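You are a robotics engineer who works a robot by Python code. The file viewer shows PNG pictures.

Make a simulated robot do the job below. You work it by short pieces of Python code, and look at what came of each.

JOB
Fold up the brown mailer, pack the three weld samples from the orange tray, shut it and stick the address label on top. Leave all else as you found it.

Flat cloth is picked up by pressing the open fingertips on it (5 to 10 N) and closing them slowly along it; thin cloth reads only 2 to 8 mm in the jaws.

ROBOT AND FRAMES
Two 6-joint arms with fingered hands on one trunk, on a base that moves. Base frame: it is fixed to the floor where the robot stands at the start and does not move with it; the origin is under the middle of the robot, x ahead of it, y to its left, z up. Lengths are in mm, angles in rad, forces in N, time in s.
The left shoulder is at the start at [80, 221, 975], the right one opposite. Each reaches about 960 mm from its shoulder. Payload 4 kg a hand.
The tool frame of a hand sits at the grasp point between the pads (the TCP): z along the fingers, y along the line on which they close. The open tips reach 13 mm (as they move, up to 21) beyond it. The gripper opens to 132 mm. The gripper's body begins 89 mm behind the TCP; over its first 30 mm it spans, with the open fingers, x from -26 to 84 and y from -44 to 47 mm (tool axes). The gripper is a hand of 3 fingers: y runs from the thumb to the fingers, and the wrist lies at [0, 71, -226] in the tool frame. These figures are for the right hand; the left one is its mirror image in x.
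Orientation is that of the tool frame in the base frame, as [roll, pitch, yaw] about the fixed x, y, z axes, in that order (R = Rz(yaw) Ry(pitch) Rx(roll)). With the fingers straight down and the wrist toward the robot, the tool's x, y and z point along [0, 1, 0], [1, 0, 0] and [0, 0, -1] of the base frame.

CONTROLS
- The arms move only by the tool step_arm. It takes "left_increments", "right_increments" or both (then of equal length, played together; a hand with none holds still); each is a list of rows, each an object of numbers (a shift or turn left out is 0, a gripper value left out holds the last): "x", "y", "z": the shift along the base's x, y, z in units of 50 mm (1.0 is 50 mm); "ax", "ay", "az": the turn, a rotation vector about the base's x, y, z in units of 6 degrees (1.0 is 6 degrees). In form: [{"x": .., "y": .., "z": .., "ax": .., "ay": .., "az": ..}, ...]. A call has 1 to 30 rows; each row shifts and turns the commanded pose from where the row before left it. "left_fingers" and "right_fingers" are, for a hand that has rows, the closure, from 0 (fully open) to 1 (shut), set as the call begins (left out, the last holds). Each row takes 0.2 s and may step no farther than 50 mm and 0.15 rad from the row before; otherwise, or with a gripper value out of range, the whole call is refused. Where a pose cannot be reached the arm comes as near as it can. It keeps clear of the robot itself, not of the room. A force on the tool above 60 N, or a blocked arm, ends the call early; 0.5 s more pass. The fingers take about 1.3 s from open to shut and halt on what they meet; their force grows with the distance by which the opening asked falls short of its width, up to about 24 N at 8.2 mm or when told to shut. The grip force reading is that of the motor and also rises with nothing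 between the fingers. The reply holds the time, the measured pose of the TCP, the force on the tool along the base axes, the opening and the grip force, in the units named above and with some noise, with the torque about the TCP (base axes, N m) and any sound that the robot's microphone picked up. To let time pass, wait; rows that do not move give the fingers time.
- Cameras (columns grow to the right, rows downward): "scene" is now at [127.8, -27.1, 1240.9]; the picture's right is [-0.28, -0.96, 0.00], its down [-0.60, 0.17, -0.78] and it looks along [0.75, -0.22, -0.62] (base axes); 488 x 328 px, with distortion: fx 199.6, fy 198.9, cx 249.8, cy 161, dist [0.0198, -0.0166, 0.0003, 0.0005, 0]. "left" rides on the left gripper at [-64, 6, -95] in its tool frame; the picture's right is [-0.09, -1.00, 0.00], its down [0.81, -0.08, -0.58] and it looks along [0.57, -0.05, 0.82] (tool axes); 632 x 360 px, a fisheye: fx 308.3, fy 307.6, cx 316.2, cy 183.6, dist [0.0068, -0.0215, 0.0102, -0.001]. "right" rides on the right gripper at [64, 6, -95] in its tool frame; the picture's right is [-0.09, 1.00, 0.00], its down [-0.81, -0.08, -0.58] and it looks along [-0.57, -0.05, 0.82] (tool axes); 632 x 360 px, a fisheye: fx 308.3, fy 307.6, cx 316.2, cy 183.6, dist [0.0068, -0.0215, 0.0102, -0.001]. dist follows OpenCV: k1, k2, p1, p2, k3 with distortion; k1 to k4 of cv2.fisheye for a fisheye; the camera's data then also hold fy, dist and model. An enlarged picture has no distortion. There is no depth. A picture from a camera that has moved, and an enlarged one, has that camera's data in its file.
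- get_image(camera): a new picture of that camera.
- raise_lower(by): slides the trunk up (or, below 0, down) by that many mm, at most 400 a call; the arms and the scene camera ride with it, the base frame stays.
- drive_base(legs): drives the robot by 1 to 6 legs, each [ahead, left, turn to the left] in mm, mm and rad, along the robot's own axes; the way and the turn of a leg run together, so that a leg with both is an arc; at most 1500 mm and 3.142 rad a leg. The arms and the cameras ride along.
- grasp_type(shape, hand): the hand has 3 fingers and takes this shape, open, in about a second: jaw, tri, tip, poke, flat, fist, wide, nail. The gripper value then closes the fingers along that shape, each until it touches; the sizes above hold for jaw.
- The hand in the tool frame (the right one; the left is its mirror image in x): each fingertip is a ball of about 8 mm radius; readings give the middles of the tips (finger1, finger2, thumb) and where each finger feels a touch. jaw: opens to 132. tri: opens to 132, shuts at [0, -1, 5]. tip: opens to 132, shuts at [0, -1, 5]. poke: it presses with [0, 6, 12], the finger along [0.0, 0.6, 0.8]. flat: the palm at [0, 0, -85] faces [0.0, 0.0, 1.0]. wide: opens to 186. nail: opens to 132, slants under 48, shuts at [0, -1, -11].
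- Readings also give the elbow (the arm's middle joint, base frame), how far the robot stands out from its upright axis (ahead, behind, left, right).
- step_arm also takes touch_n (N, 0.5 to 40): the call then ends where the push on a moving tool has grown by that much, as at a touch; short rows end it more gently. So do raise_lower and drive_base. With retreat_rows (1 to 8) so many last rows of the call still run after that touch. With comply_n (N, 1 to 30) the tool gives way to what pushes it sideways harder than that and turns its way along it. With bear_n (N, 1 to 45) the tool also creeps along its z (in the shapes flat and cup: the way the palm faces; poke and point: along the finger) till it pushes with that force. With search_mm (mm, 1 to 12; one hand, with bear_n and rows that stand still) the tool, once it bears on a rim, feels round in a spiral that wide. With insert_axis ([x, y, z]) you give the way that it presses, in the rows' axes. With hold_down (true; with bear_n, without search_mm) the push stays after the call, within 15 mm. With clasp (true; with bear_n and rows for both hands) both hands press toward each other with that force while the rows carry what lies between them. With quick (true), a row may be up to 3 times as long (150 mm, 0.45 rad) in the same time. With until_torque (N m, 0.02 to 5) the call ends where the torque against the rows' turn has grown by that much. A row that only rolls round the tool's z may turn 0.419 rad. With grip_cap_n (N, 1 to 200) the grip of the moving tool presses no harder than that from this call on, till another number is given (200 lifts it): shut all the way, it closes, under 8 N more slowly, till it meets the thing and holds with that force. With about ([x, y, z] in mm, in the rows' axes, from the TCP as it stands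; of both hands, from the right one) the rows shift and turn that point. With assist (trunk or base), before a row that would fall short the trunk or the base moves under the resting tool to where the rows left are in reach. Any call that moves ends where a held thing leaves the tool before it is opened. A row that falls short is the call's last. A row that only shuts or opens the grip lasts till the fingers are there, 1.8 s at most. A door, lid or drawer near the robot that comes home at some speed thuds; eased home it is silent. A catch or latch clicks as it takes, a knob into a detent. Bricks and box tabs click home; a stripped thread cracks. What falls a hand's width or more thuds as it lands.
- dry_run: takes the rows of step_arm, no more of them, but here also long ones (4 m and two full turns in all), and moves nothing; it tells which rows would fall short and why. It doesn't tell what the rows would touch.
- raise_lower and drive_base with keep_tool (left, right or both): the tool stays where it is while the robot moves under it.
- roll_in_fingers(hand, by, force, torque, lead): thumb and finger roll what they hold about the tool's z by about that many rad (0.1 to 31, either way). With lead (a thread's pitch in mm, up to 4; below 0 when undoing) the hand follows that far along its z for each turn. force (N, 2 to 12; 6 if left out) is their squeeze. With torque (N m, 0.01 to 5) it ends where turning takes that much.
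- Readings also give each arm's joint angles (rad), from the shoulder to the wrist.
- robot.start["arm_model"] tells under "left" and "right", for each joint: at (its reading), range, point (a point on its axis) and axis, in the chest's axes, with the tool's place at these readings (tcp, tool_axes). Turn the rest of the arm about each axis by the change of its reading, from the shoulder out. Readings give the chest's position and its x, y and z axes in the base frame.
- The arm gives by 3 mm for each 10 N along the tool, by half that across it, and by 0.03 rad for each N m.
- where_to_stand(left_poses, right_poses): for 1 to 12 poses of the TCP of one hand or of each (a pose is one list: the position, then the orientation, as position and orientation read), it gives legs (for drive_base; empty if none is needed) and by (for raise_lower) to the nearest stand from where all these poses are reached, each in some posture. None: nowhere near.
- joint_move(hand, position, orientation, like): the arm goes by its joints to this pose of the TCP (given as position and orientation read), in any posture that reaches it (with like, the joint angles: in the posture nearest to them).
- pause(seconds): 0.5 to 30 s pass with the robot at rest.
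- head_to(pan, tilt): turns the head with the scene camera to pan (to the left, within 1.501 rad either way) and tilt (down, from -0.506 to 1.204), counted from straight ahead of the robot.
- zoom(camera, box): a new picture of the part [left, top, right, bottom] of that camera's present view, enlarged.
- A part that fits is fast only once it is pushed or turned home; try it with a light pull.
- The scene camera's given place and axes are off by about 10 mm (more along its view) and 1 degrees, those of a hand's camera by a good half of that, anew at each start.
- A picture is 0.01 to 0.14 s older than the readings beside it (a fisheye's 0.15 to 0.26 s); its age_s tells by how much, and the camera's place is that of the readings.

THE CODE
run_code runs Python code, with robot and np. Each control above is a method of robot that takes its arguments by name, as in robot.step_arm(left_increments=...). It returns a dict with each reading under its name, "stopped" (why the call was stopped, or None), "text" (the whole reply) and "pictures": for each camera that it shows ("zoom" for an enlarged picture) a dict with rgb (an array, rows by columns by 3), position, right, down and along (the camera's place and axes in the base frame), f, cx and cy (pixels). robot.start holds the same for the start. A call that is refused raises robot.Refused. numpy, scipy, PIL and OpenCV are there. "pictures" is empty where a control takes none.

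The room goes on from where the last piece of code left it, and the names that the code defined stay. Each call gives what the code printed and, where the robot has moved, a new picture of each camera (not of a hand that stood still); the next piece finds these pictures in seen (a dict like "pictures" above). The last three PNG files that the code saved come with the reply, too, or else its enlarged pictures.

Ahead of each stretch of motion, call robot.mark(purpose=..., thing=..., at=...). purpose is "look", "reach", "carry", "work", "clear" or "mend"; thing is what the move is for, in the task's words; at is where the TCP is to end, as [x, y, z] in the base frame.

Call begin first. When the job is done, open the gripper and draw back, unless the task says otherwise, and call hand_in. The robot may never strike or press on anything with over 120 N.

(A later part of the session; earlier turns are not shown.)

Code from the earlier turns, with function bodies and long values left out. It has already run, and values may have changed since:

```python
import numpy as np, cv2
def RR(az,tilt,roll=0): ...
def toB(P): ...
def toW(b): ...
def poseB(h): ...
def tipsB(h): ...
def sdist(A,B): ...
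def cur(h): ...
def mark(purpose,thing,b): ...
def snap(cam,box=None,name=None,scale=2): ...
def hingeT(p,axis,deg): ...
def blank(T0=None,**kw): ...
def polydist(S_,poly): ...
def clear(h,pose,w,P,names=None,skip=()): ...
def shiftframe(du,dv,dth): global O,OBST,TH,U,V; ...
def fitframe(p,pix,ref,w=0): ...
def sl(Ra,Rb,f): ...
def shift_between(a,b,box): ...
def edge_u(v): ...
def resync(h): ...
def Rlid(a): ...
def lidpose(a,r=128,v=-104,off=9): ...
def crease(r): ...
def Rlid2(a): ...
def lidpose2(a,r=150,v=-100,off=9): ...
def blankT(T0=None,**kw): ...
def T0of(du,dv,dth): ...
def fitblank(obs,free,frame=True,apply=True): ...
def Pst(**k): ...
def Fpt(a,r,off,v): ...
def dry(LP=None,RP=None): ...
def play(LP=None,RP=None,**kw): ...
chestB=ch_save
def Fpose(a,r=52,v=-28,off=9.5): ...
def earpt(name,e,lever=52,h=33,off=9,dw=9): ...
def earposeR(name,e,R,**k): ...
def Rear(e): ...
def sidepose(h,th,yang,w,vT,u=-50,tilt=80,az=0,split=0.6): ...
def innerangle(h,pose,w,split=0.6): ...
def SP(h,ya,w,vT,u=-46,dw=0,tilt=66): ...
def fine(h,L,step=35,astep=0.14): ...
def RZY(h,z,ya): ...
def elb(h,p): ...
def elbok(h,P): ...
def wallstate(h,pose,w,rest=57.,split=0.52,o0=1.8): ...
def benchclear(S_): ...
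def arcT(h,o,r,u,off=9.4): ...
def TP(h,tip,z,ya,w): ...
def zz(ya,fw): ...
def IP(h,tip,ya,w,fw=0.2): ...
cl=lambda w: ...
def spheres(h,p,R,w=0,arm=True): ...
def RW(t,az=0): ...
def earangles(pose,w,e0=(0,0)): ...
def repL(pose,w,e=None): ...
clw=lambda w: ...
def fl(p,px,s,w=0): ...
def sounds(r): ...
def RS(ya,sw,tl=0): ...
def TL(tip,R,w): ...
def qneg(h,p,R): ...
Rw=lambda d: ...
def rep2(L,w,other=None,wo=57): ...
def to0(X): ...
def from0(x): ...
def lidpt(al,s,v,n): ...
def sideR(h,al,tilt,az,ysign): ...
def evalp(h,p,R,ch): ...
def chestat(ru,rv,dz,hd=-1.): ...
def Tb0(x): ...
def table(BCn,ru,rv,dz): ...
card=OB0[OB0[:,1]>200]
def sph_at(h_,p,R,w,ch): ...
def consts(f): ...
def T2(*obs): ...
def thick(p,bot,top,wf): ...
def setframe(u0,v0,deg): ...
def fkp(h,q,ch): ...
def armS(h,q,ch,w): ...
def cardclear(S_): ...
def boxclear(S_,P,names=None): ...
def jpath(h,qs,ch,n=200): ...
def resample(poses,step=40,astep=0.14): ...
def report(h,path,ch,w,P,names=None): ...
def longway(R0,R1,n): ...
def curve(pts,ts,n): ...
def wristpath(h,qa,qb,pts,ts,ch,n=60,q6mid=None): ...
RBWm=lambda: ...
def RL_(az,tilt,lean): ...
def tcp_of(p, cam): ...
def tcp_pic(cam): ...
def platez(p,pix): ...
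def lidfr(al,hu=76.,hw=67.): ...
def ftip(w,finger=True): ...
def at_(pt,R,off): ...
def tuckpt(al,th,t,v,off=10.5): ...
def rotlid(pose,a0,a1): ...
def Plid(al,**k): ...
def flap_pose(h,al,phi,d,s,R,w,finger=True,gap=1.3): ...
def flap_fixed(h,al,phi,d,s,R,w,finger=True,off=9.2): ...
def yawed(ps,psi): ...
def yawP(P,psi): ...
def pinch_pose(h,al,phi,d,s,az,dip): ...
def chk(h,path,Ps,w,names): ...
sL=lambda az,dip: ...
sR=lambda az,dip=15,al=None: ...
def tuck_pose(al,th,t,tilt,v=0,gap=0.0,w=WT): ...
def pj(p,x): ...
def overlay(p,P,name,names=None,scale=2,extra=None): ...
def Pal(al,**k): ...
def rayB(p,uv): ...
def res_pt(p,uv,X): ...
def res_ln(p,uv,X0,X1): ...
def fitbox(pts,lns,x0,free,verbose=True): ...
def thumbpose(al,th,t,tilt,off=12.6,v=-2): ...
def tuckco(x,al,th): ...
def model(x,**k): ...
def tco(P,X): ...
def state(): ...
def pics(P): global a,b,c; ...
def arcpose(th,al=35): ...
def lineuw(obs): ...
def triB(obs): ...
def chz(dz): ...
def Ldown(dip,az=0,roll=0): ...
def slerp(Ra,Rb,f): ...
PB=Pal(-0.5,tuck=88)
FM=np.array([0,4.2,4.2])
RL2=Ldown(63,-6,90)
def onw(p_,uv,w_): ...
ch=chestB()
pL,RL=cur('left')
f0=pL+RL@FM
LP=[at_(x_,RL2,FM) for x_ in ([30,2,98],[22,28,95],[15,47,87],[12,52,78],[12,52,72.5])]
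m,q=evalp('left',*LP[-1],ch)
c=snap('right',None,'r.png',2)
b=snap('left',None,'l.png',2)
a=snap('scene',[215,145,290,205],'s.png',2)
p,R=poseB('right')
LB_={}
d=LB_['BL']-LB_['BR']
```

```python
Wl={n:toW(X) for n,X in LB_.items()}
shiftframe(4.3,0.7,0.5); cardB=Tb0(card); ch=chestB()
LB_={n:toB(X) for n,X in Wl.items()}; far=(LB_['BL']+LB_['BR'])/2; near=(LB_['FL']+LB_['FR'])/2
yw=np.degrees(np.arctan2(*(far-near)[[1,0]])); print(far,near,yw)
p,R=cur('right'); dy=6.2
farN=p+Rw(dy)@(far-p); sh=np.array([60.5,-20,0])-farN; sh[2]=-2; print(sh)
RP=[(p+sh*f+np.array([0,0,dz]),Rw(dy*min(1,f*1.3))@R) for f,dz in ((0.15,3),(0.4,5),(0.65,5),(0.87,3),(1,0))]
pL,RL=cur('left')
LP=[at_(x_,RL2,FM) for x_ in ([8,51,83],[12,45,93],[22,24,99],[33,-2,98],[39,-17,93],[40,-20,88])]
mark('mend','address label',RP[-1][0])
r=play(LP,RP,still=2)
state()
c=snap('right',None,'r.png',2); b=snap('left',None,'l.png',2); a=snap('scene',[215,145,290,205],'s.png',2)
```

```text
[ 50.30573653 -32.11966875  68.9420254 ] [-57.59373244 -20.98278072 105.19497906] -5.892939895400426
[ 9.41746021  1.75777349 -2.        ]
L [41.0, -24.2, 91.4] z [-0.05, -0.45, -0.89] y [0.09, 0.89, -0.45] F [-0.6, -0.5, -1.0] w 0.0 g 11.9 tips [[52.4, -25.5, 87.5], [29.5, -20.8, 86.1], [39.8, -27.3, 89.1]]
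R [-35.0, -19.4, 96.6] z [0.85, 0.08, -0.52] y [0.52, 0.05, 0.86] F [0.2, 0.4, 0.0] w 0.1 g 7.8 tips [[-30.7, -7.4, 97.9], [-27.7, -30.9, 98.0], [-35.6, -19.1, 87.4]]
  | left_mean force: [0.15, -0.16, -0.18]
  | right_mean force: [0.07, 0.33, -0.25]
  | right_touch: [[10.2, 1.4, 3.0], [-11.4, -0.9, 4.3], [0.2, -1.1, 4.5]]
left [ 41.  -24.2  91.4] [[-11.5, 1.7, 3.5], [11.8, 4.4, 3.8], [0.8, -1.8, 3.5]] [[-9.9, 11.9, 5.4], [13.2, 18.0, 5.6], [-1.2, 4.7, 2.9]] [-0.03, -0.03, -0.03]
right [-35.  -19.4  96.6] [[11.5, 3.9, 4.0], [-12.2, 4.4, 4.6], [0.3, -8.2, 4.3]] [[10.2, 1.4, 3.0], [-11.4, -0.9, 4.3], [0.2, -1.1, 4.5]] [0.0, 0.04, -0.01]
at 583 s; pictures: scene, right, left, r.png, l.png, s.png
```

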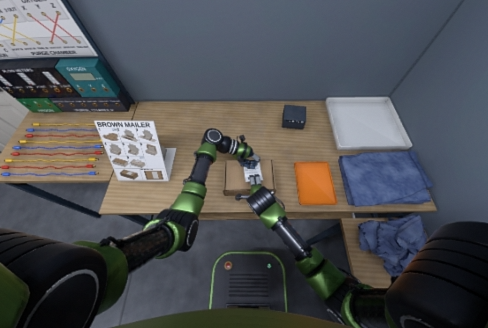

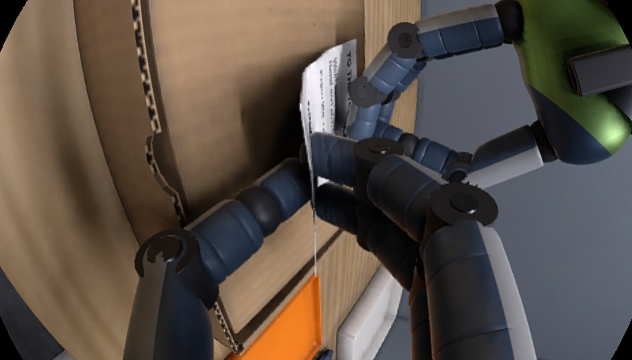

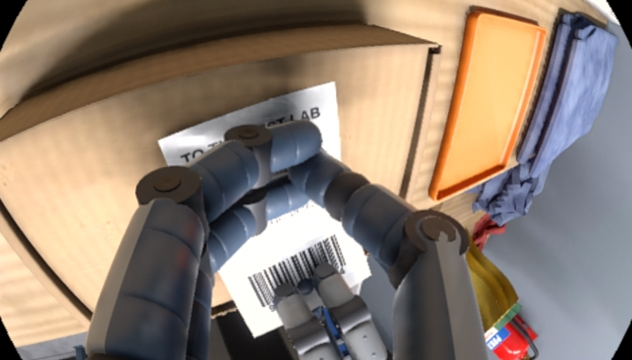

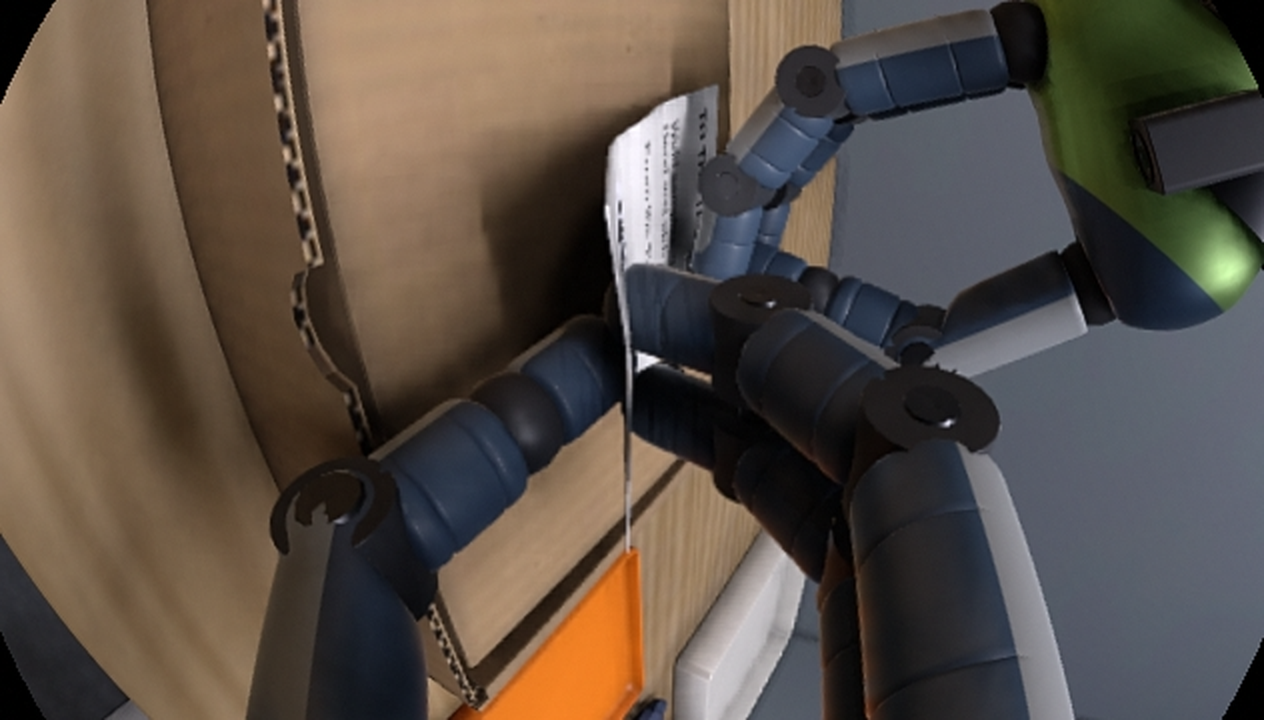

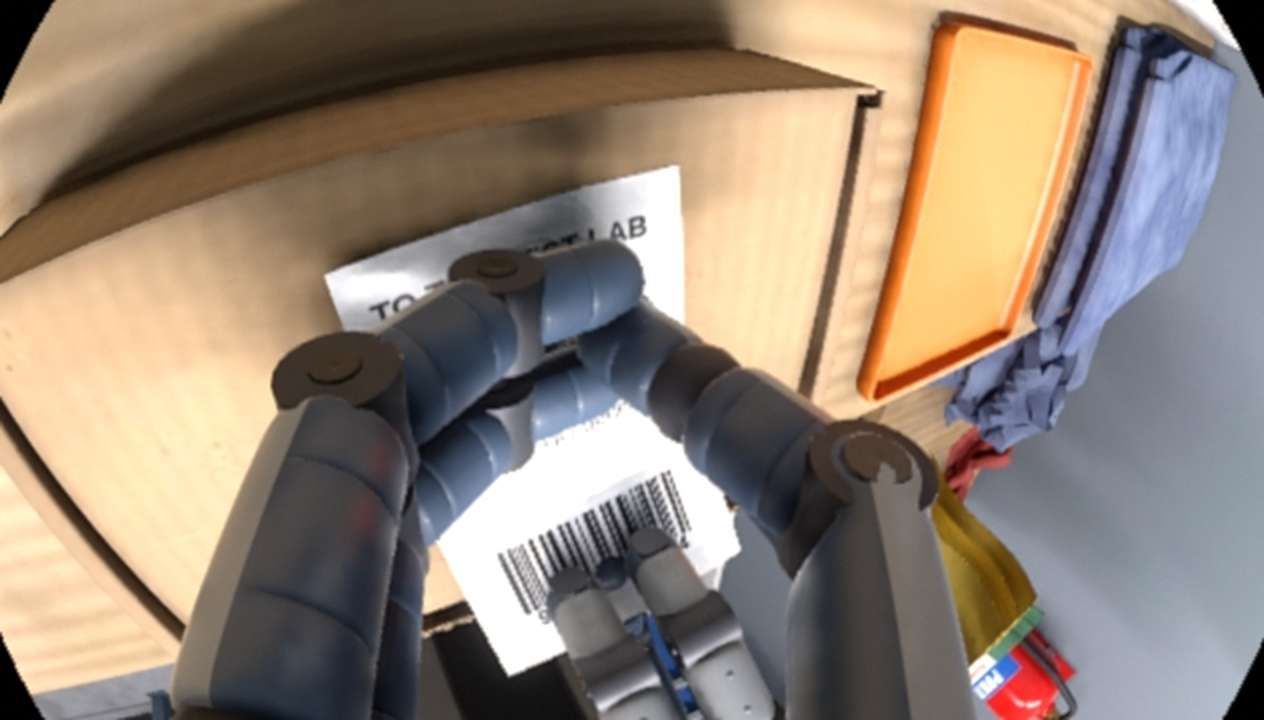

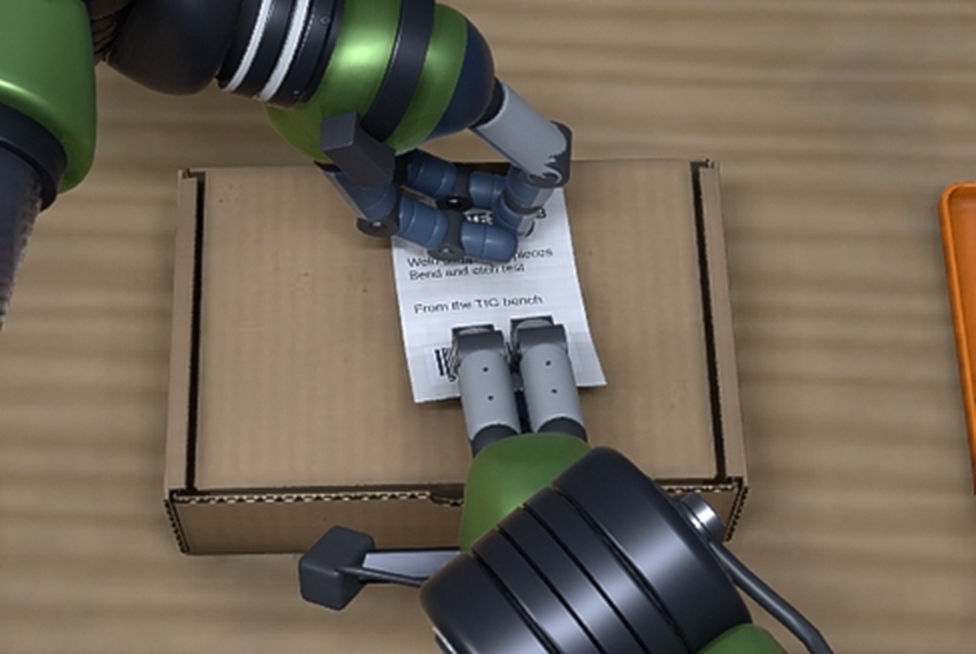

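```python
p,R=poseB('right')
LB_={}
for n,obs in (('BL',[(c,(717,85)),(b,(326,275))]),('BR',[(a,(563,187)),(b,(678,166))]),('FL',[(a,(415,402)),(c,(607,205)),(b,(509,674))]),('FR',[(a,(606,384)),(c,(629,549))])):
    X,e=triB(obs); LB_[n]=X; print(n,X.round(1),e,((X-p)@R).round(1))
for n,p_,uv,w_ in (('lid BR',a,(691,159),67.5),('lid BL',a,(205,168),67.5),('lid FL',a,(197,488),65.5),('lid FR',a,(716,478),65.5)): print(n,onw(p_,uv,w_).round(1))
far=(LB_['BL']+LB_['BR'])/2; near=(LB_['FL']+LB_['FR'])/2
print(far,near,np.degrees(np.arctan2(*(far-near)[[1,0]])))
for k1,k2 in (('BL','BR'),('FL','FR')):
    d=LB_[k1]-LB_[k2]; print('yaw',np.degrees(np.arctan2(-d[0],d[1])),'roll',np.degrees(np.arctan2(d[2],d[1])))
```

```text
BL [58.6 25.  71.1] [1.1, 1.1] [35.  28.7 96.6]
BR [ 63.4 -49.8  68.3] [0.3, 0.3] [-39.9  25.2  95.9]
FL [-51.   15.7 103.8] [0.5, 1.1, 1.4] [ 36.5  -0.4 -14.4]
FR [-43.6 -60.4  99.9] [0.1, 0.1] [-39.9  -3.6 -12.5]
lid BR [  76.5 -106.1   67.5]
lid BL [ 76.3 105.6  67.5]
lid FL [-70.5 103.9  65.5]
lid FR [ -70.7 -105.4   65.5]
[ 60.99661279 -12.44210351  69.73261182] [-47.33743955 -22.31916358 101.85928021] 5.209383271536618
yaw 3.7145682013879653 roll 2.139978608592707
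yaw 5.562376203600036 roll 2.904933064981539
at 583 s; pictures: none, as the robot has not moved
```

```python
p,R=cur('right')
RP=[(p+np.array([-0.8*f,1.0*f,dz]),Rw(-5.2*f)@R) for f,dz in ((0.35,1),(0.7,1),(1,0))]
mark('mend','address label',RP[-1][0])
r=play(None,RP,still=2)
c=snap('right',None,'r.png',2); b=snap('left',None,'l.png',2); a=snap('scene',[215,145,290,205],'s.png',2)
```

```text
R [-34.9, -19.1, 96.2] z [0.85, 0.01, -0.52] y [0.52, 0.0, 0.85] F [-0.1, -0.4, 0.3] w 0.1 g 8.4 tips [[-29.5, -7.6, 97.5], [-28.6, -31.3, 97.6], [-35.5, -18.8, 87.0]]
  | left_mean force: [-0.05, 0.05, 0.28]
  | right_mean force: [0.37, -0.1, 0.37]
  | right_touch: [[11.6, 0.5, 3.4], [-11.2, -1.1, 4.8], [-0.1, -1.5, 4.0]]
at 588 s; pictures: scene, right, r.png, l.png, s.png
```

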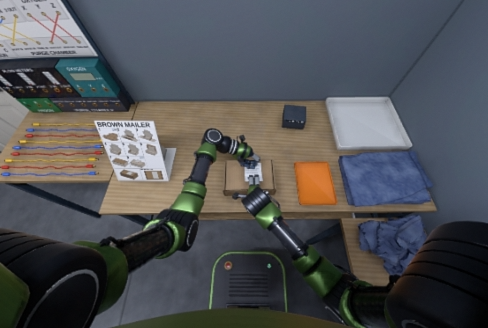

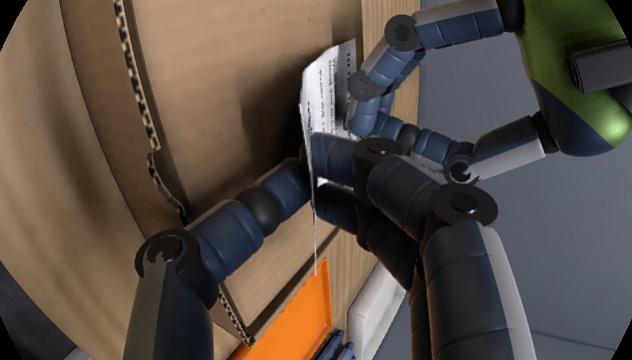

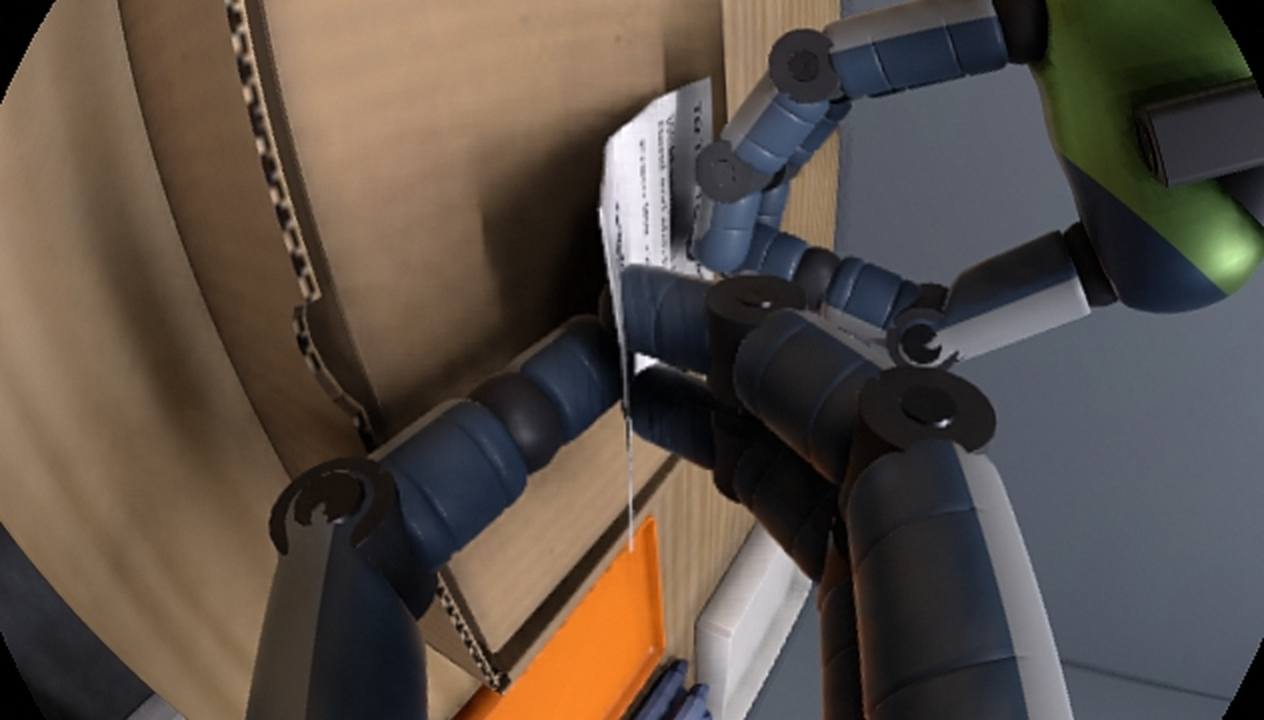

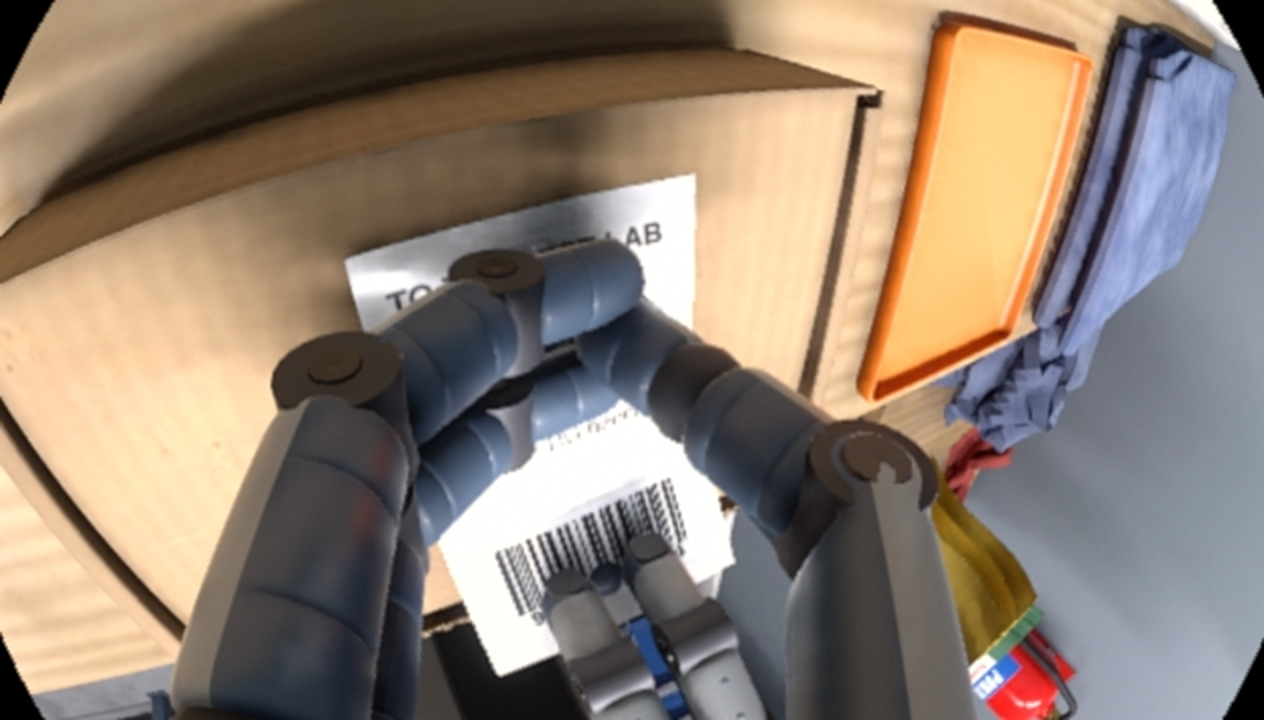

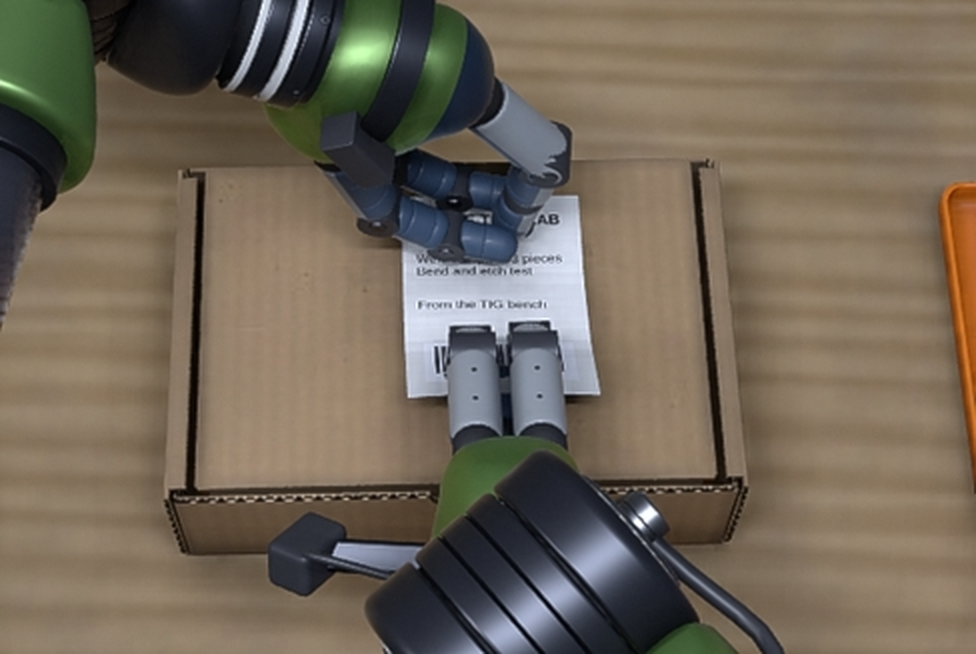

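```python
for n,obs in (('BL',[(c,(710,77)),(b,(346,259))]),('BR',[(a,(578,196)),(b,(695,174))]),('FL',[(a,(408,397)),(b,(498,676))]),('FR',[(a,(599,395)),(c,(632,550))])):
    X,e=triB(obs); LB_[n]=X; print(n,X.round(1),e)
pL,RL=cur('left')
mark('work','address label',pL+np.array([-1,0,-14.]))
r=play([(pL+np.array([-1,0,0.]),RL)]*9,None,bear_n=20,insert_axis=[0,0,-1],hold_down=True)
state()
c=snap('right',None,'r.png',2); b=snap('left',None,'l.png',2)
```

```text
BL [59.9 21.4 69.5] [0.3, 0.3]
BR [ 59.9 -56.2  66. ] [0.1, 0.1]
FL [-49.1  19.  103.6] [1.0, 1.0]
FR [-48.5 -57.2 100.9] [0.2, 0.2]
L [39.7, -22.8, 78.0] z [-0.05, -0.46, -0.89] y [0.1, 0.88, -0.46] F [-5.0, 3.2, 19.0] w 0.0 g 12.0 tips [[51.6, -25.4, 75.9], [28.4, -20.9, 75.6], [39.0, -27.3, 77.1]]
  | left_mean force: [-3.69, 1.88, 13.84]
  | left_still pressing with: 20
  | right_mean force: [1.69, 0.05, -0.67]
  | right_touch: [[11.4, -0.2, 2.4], [-12.4, -0.6, 4.9], [0.8, -1.6, 4.4]]
left [ 39.7 -22.8  78. ] [[-12.1, -0.2, 2.5], [11.4, 1.8, 1.8], [0.2, -3.6, 2.9]] [[-9.9, 11.9, 5.4], [13.2, 18.0, 5.6], [-1.2, 4.7, 2.9]] [-0.01, 0.02, -0.01]
right [-35.3 -18.6  96.1] [[12.0, 3.2, 3.5], [-12.2, 4.4, 4.6], [0.3, -8.2, 4.3]] [[11.4, -0.2, 2.4], [-12.4, -0.6, 4.9], [0.8, -1.6, 4.4]] [-0.01, -0.01, 0.02]
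at 591 s; pictures: scene, left, r.png, l.png
```

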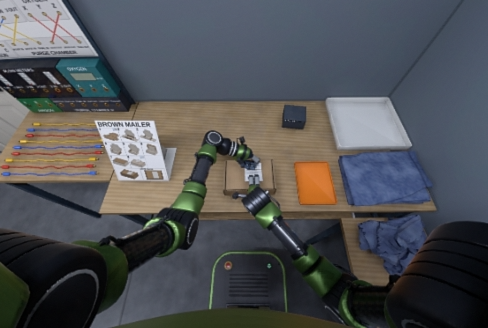

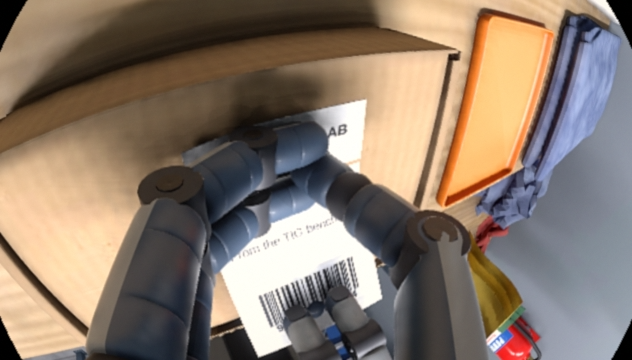

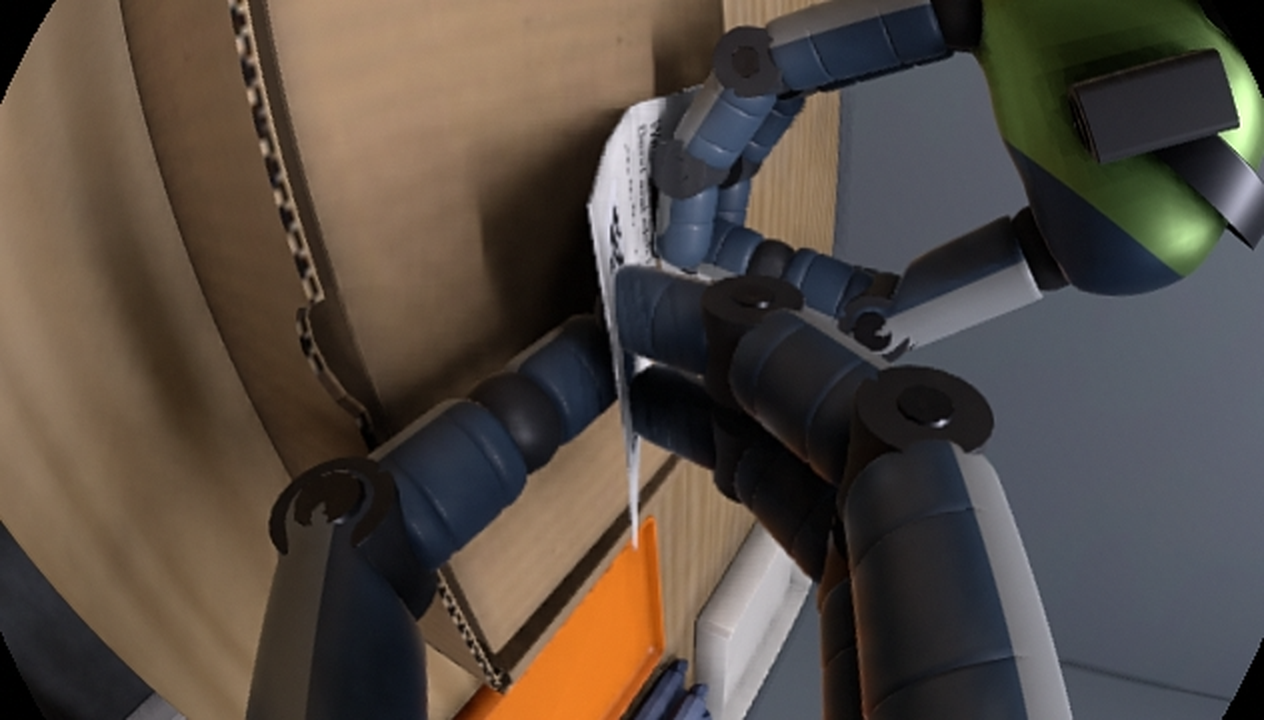

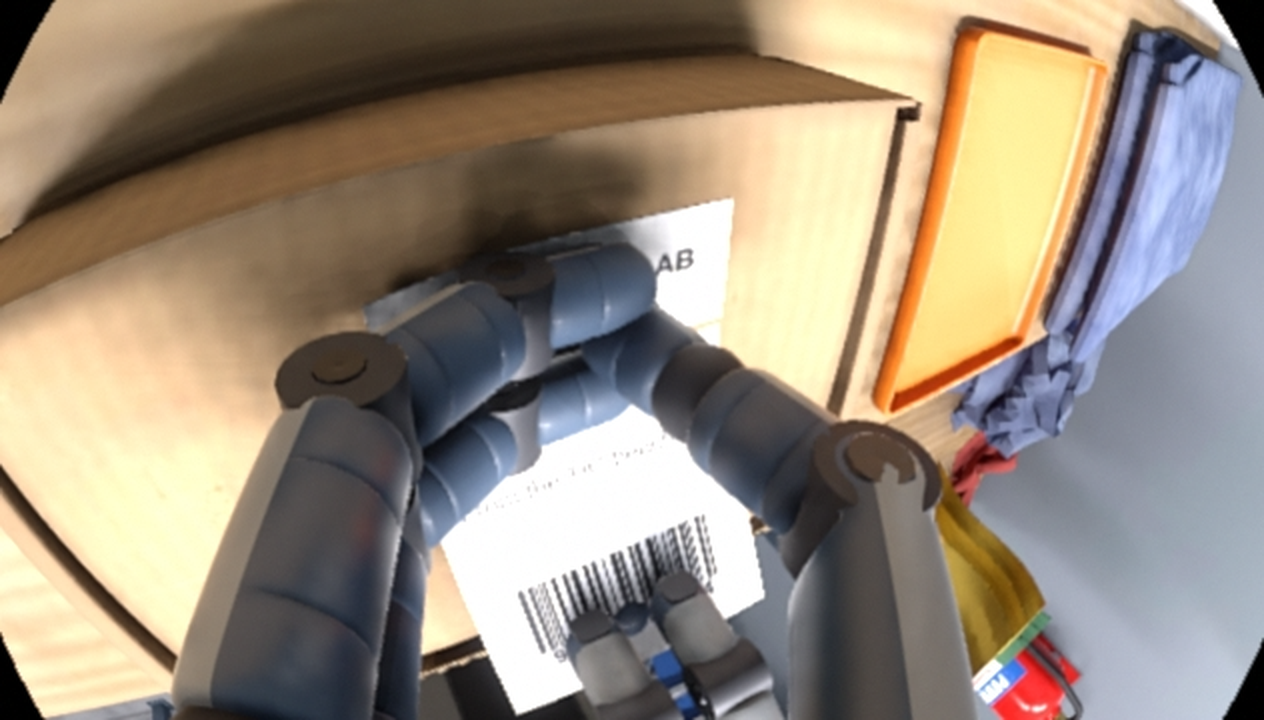

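```python
p,R=cur('right')
RP=[(p+np.array(d,float),R) for d in ((1,0,3),(1,0,4),(-4,0,5),(-10,0,6),(-16,0,7),(-22,0,8),(-28,0,8.5),(-34,0,9))]
mark('clear','address label',RP[-1][0])
r=play(None,RP,rf=cl(16),touch_n=15,still=2)
print(r['stopped']); state()
c=snap('right',None,'r.png',2); b=snap('left',None,'l.png',2); a=snap('scene',[215,145,290,205],'s.png',2)
```

```text
R [-68.6, -17.8, 105.7] z [0.86, 0.01, -0.51] y [0.51, 0.0, 0.86] F [4.9, -1.4, -2.0] w 16.2 g 0.2 tips [[-56.0, -6.0, 116.6], [-56.0, -30.6, 116.7], [-73.7, -17.7, 90.1]]
  | left_mean force: [-2.85, -0.07, 18.66]
  | left_still pressing with: 20
  | right_mean force: [6.03, 0.86, -2.9]
  | right_touch: [-, -, [0.2, -8.2, 3.0]]
None
left [ 39.3 -24.   78.1] [[-12.1, -0.2, 2.5], [12.4, 1.0, 2.2], [0.2, -3.6, 2.9]] [[-9.9, 11.9, 5.4], [13.2, 18.0, 5.6], [-1.2, 4.7, 2.9]] [-0.09, 0.03, -0.01]
right [-68.6 -17.8 105.7] [[11.7, 15.9, 5.3], [-12.9, 15.9, 5.1], [0.1, -16.0, 3.7]] [None, None, [0.2, -8.2, 3.0]] [0.05, -0.06, 0.04]
at 594 s; pictures: scene, right, r.png, l.png, s.png
```

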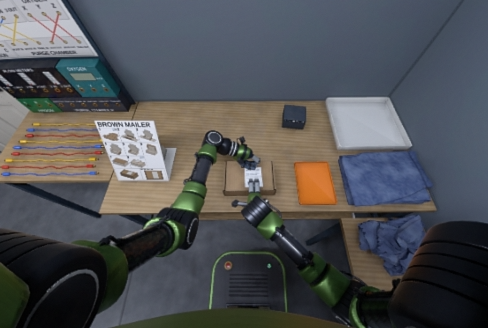

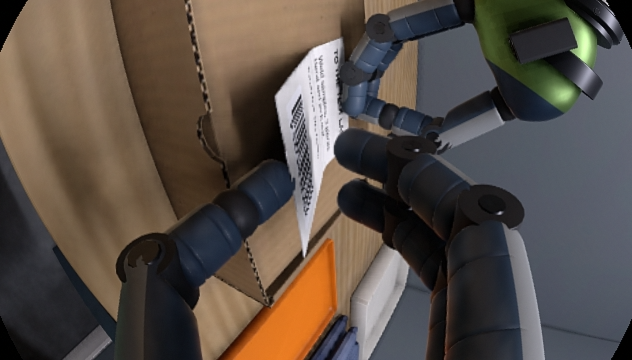

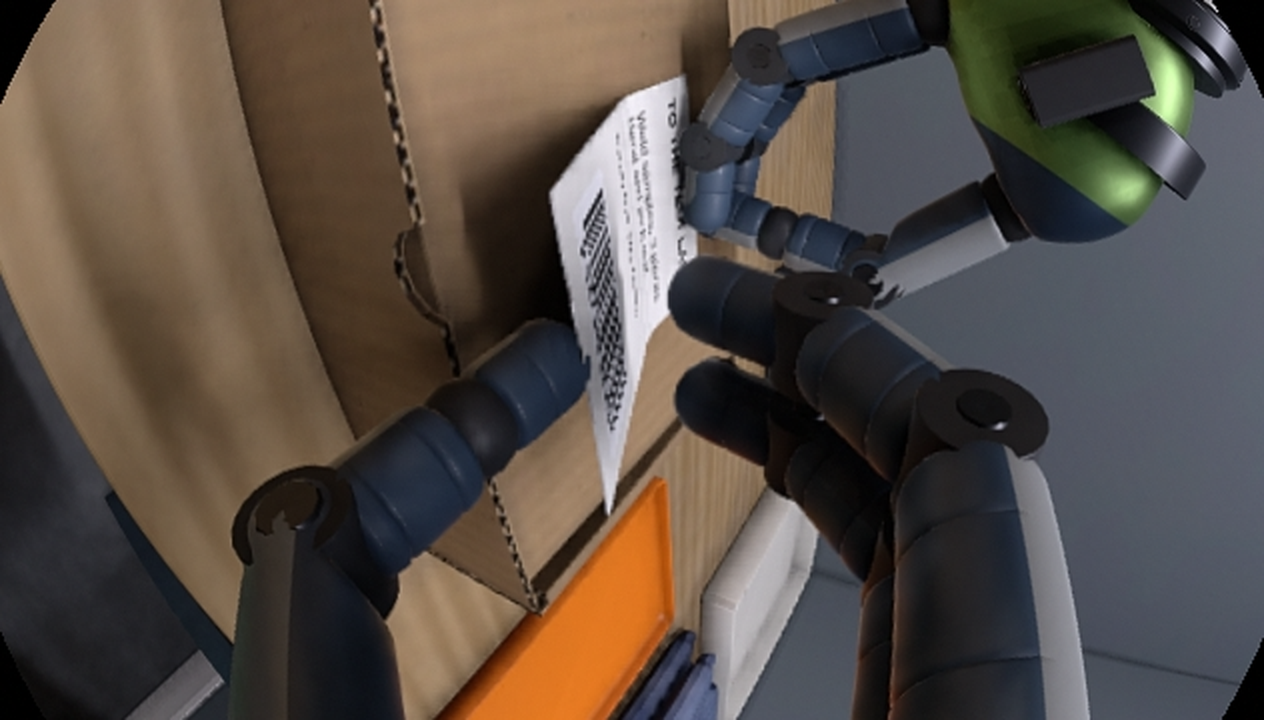

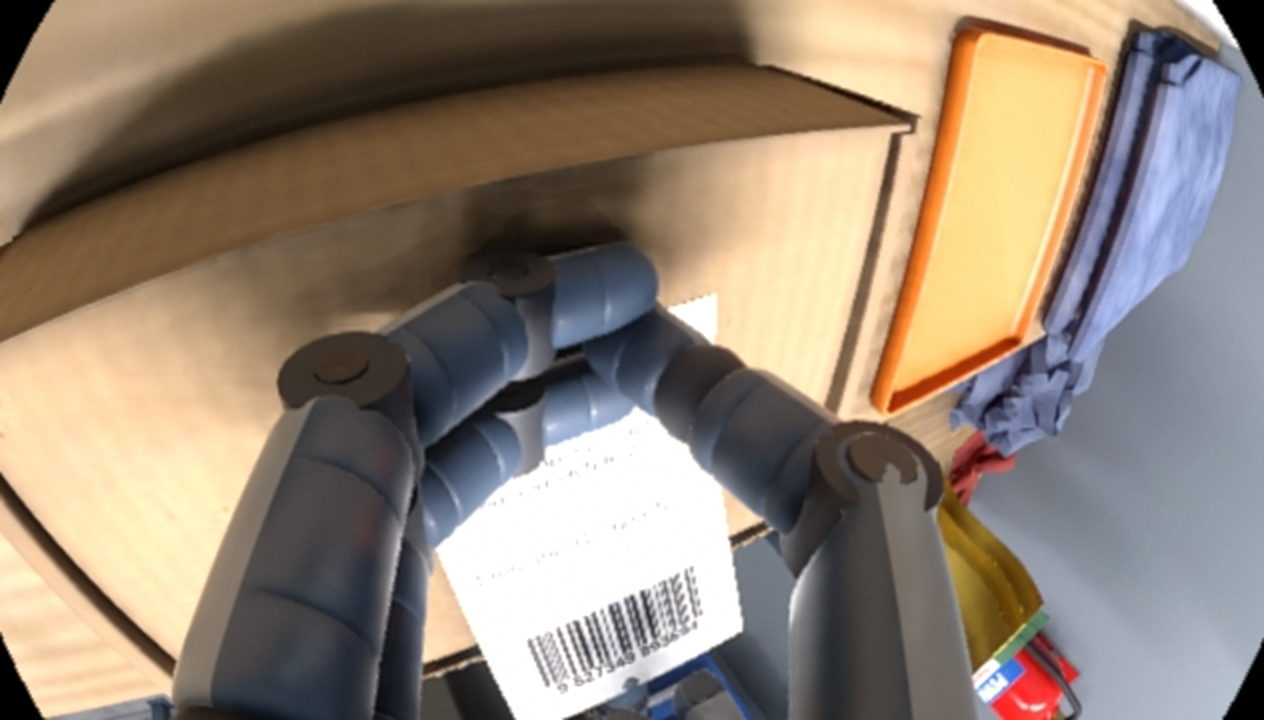

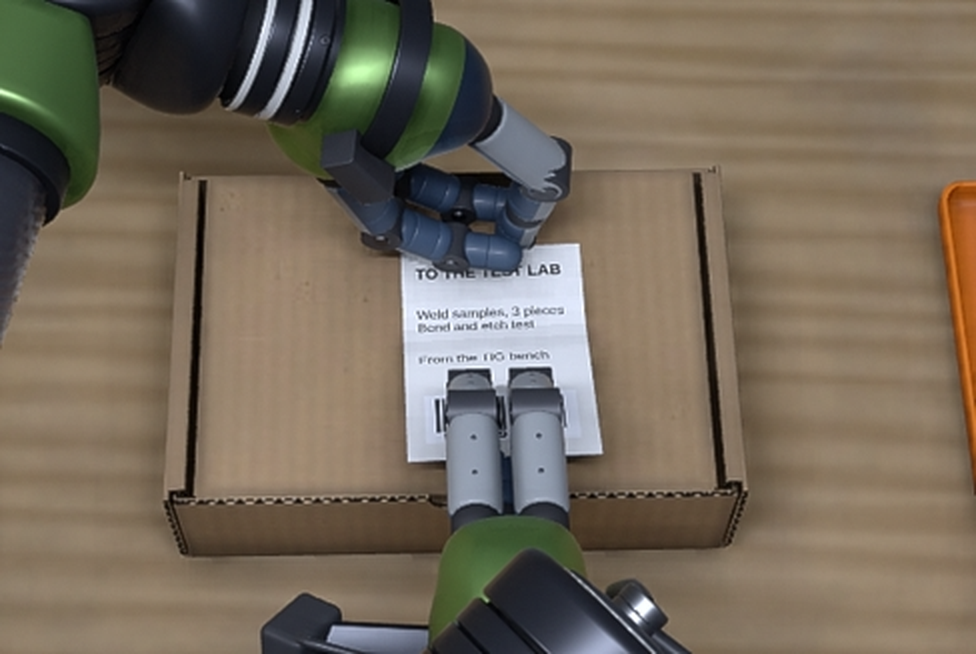

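```python
zR2=snap('right',[250,130,340,220],'l.png',2)
zA=snap('scene',[232,156,272,196],'s.png',2)
for n,obs in (('BL',[(c,(684,73)),(a,(401,247))]),('BR',[(a,(579,244)),(b,(716,294))]),('FL',[(a,(408,461)),(c,(551,192))]),('FR',[(a,(603,454)),(c,(610,514)),(b,(743,630))])):
    X,e=triB(obs); LB_[n]=X; print(n,X.round(1),e)
for n,p_,uv,w_ in (('lid BR',a,(693,170),67.5),('lid BL',a,(206,177),67.5),('lid FL',a,(196,494),65.5),('lid FR',a,(717,487),65.5),('base FL',a,(186,555),0),('base FR',a,(724,546),0)): print(n,onw(p_,uv,w_).round(1))
print('before base',onw(a,(186,553),0).round(1),onw(a,(724,542),0).round(1))
print(np.array(tipsB('right')).round(1),np.array(tipsB('left')).round(1))
```

```text
BL [36.2 21.5 65.9] [0.7, 0.7]
BR [ 36.4 -55.7  65.2] [0.3, 0.3]
FL [-74.4  18.6  98. ] [0.2, 0.2]
FR [-72.4 -57.6  97.8] [0.7, 0.7, 0.2]
lid BR [  70.3 -106.6   67.5]
lid BL [ 71.1 105.1  67.5]
lid FL [-74.  104.3  65.5]
lid FR [ -75.4 -105.6   65.5]
base FL [-76.4 115.2   0. ]
base FR [ -77.2 -115.4   -0. ]
before base [-75.5 115.2   0. ] [ -75.4 -115.6    0. ]
[[-56.   -6.  116.6]
 [-56.  -30.6 116.7]
 [-73.7 -17.7  90.1]] [[ 51.2 -26.5  76. ]
 [ 26.9 -22.8  75.7]
 [ 38.6 -28.5  77.2]]
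at 594 s; pictures: l.png, s.png
```

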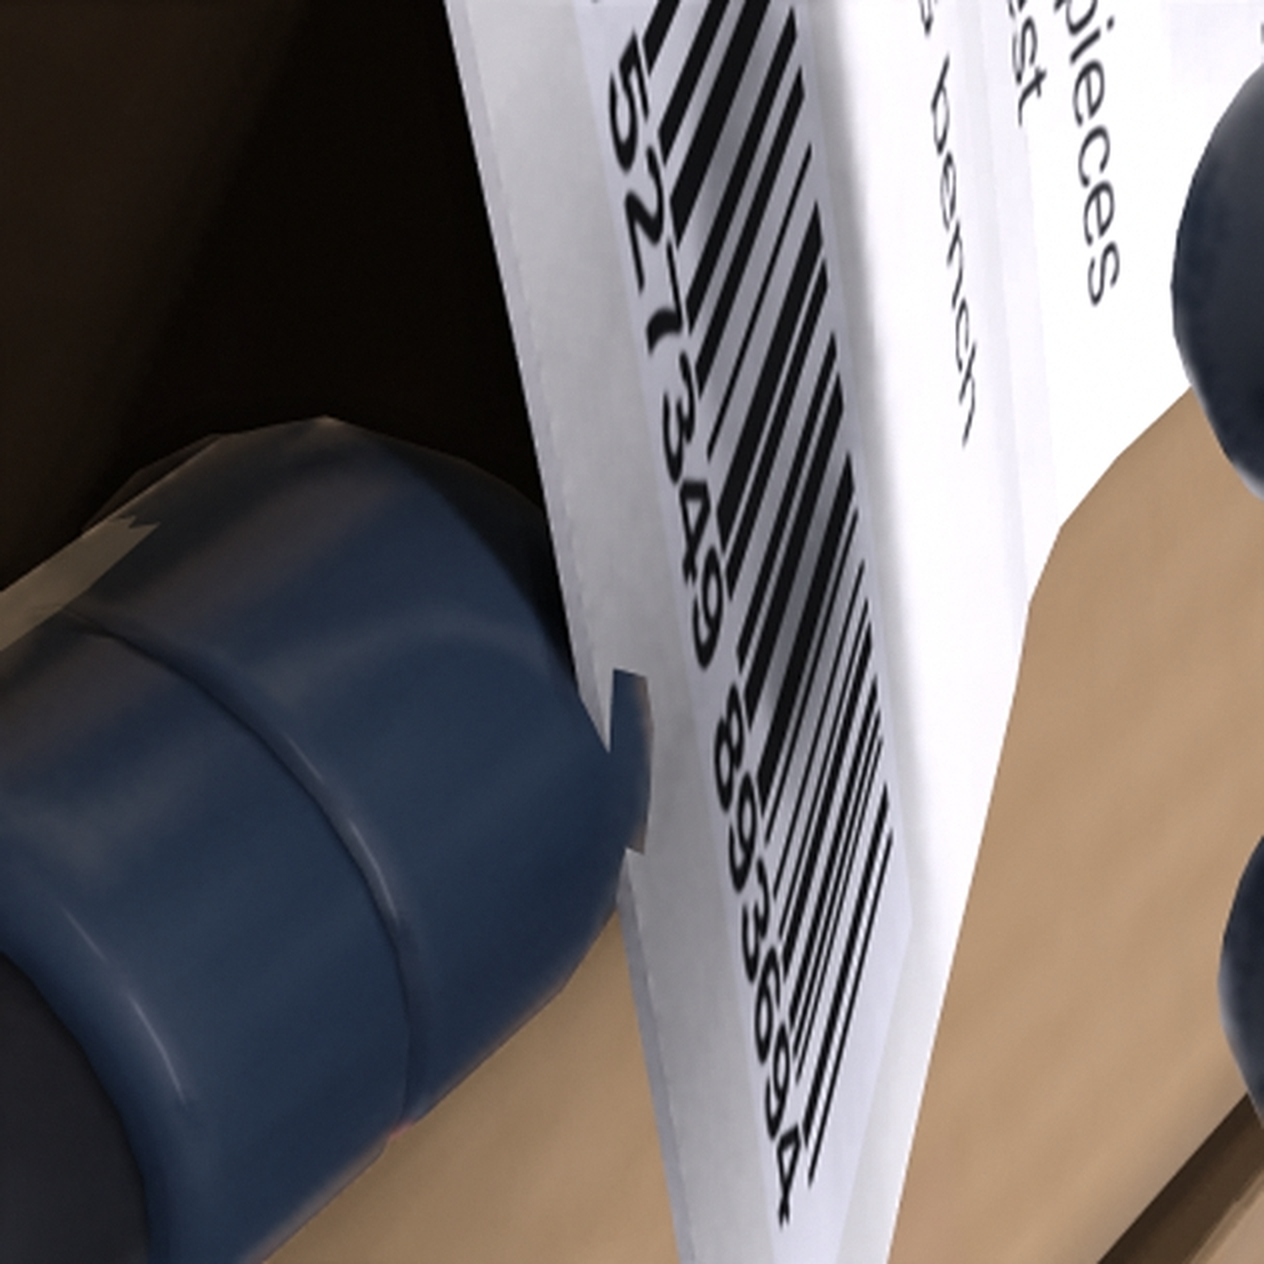

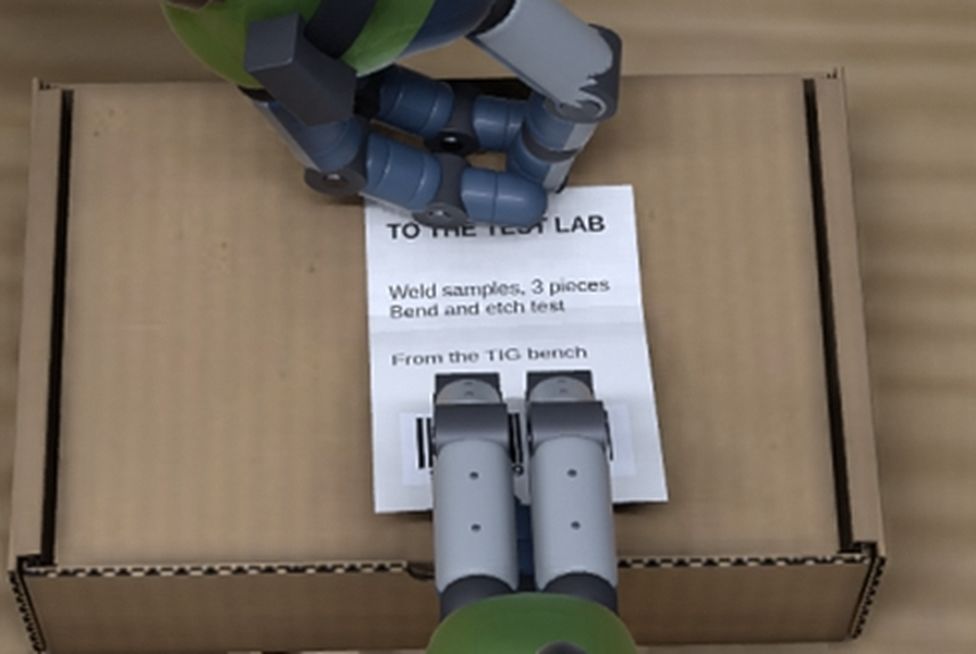

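```python
p,R=cur('right')
RP=[(p+np.array(d,float),R) for d in ((4,0,-1),(8,0,-2),(12,0,-3))]
mark('mend','address label',RP[-1][0])
r=play(None,RP,still=4)
state()
c=snap('right',None,'r.png',2); b=snap('left',None,None,2); a=snap('scene',[215,145,290,205],'s.png',2); zR2=snap('right',[250,130,340,220],'l.png',2)
```

```text
R [-60.1, -16.5, 103.0] z [0.86, 0.01, -0.52] y [0.52, 0.0, 0.86] F [-0.5, 2.0, 2.3] w 15.6 g 0.1 tips [[-47.4, -4.7, 113.9], [-47.5, -29.3, 114.0], [-65.2, -16.4, 87.4]]
  | left_mean force: [-2.19, 0.08, 20.36]
  | left_still pressing with: 20
  | right_mean force: [-0.63, 0.14, 0.92]
  | right_touch: [-, -, [0.2, -9.3, 8.1]]
left [ 39.2 -23.9  78. ] [[-12.1, -0.2, 2.5], [12.4, 1.0, 2.2], [0.2, -3.6, 2.9]] [[-9.9, 11.9, 5.4], [13.2, 18.0, 5.6], [-1.2, 4.7, 2.9]] [-0.07, -0.05, -0.02]
right [-60.1 -16.5 103. ] [[11.7, 15.9, 5.3], [-12.9, 15.9, 5.1], [0.1, -16.0, 3.7]] [None, None, [0.2, -9.3, 8.1]] [0.02, 0.03, 0.02]
at 596 s; pictures: scene, right, r.png, s.png, l.png
```

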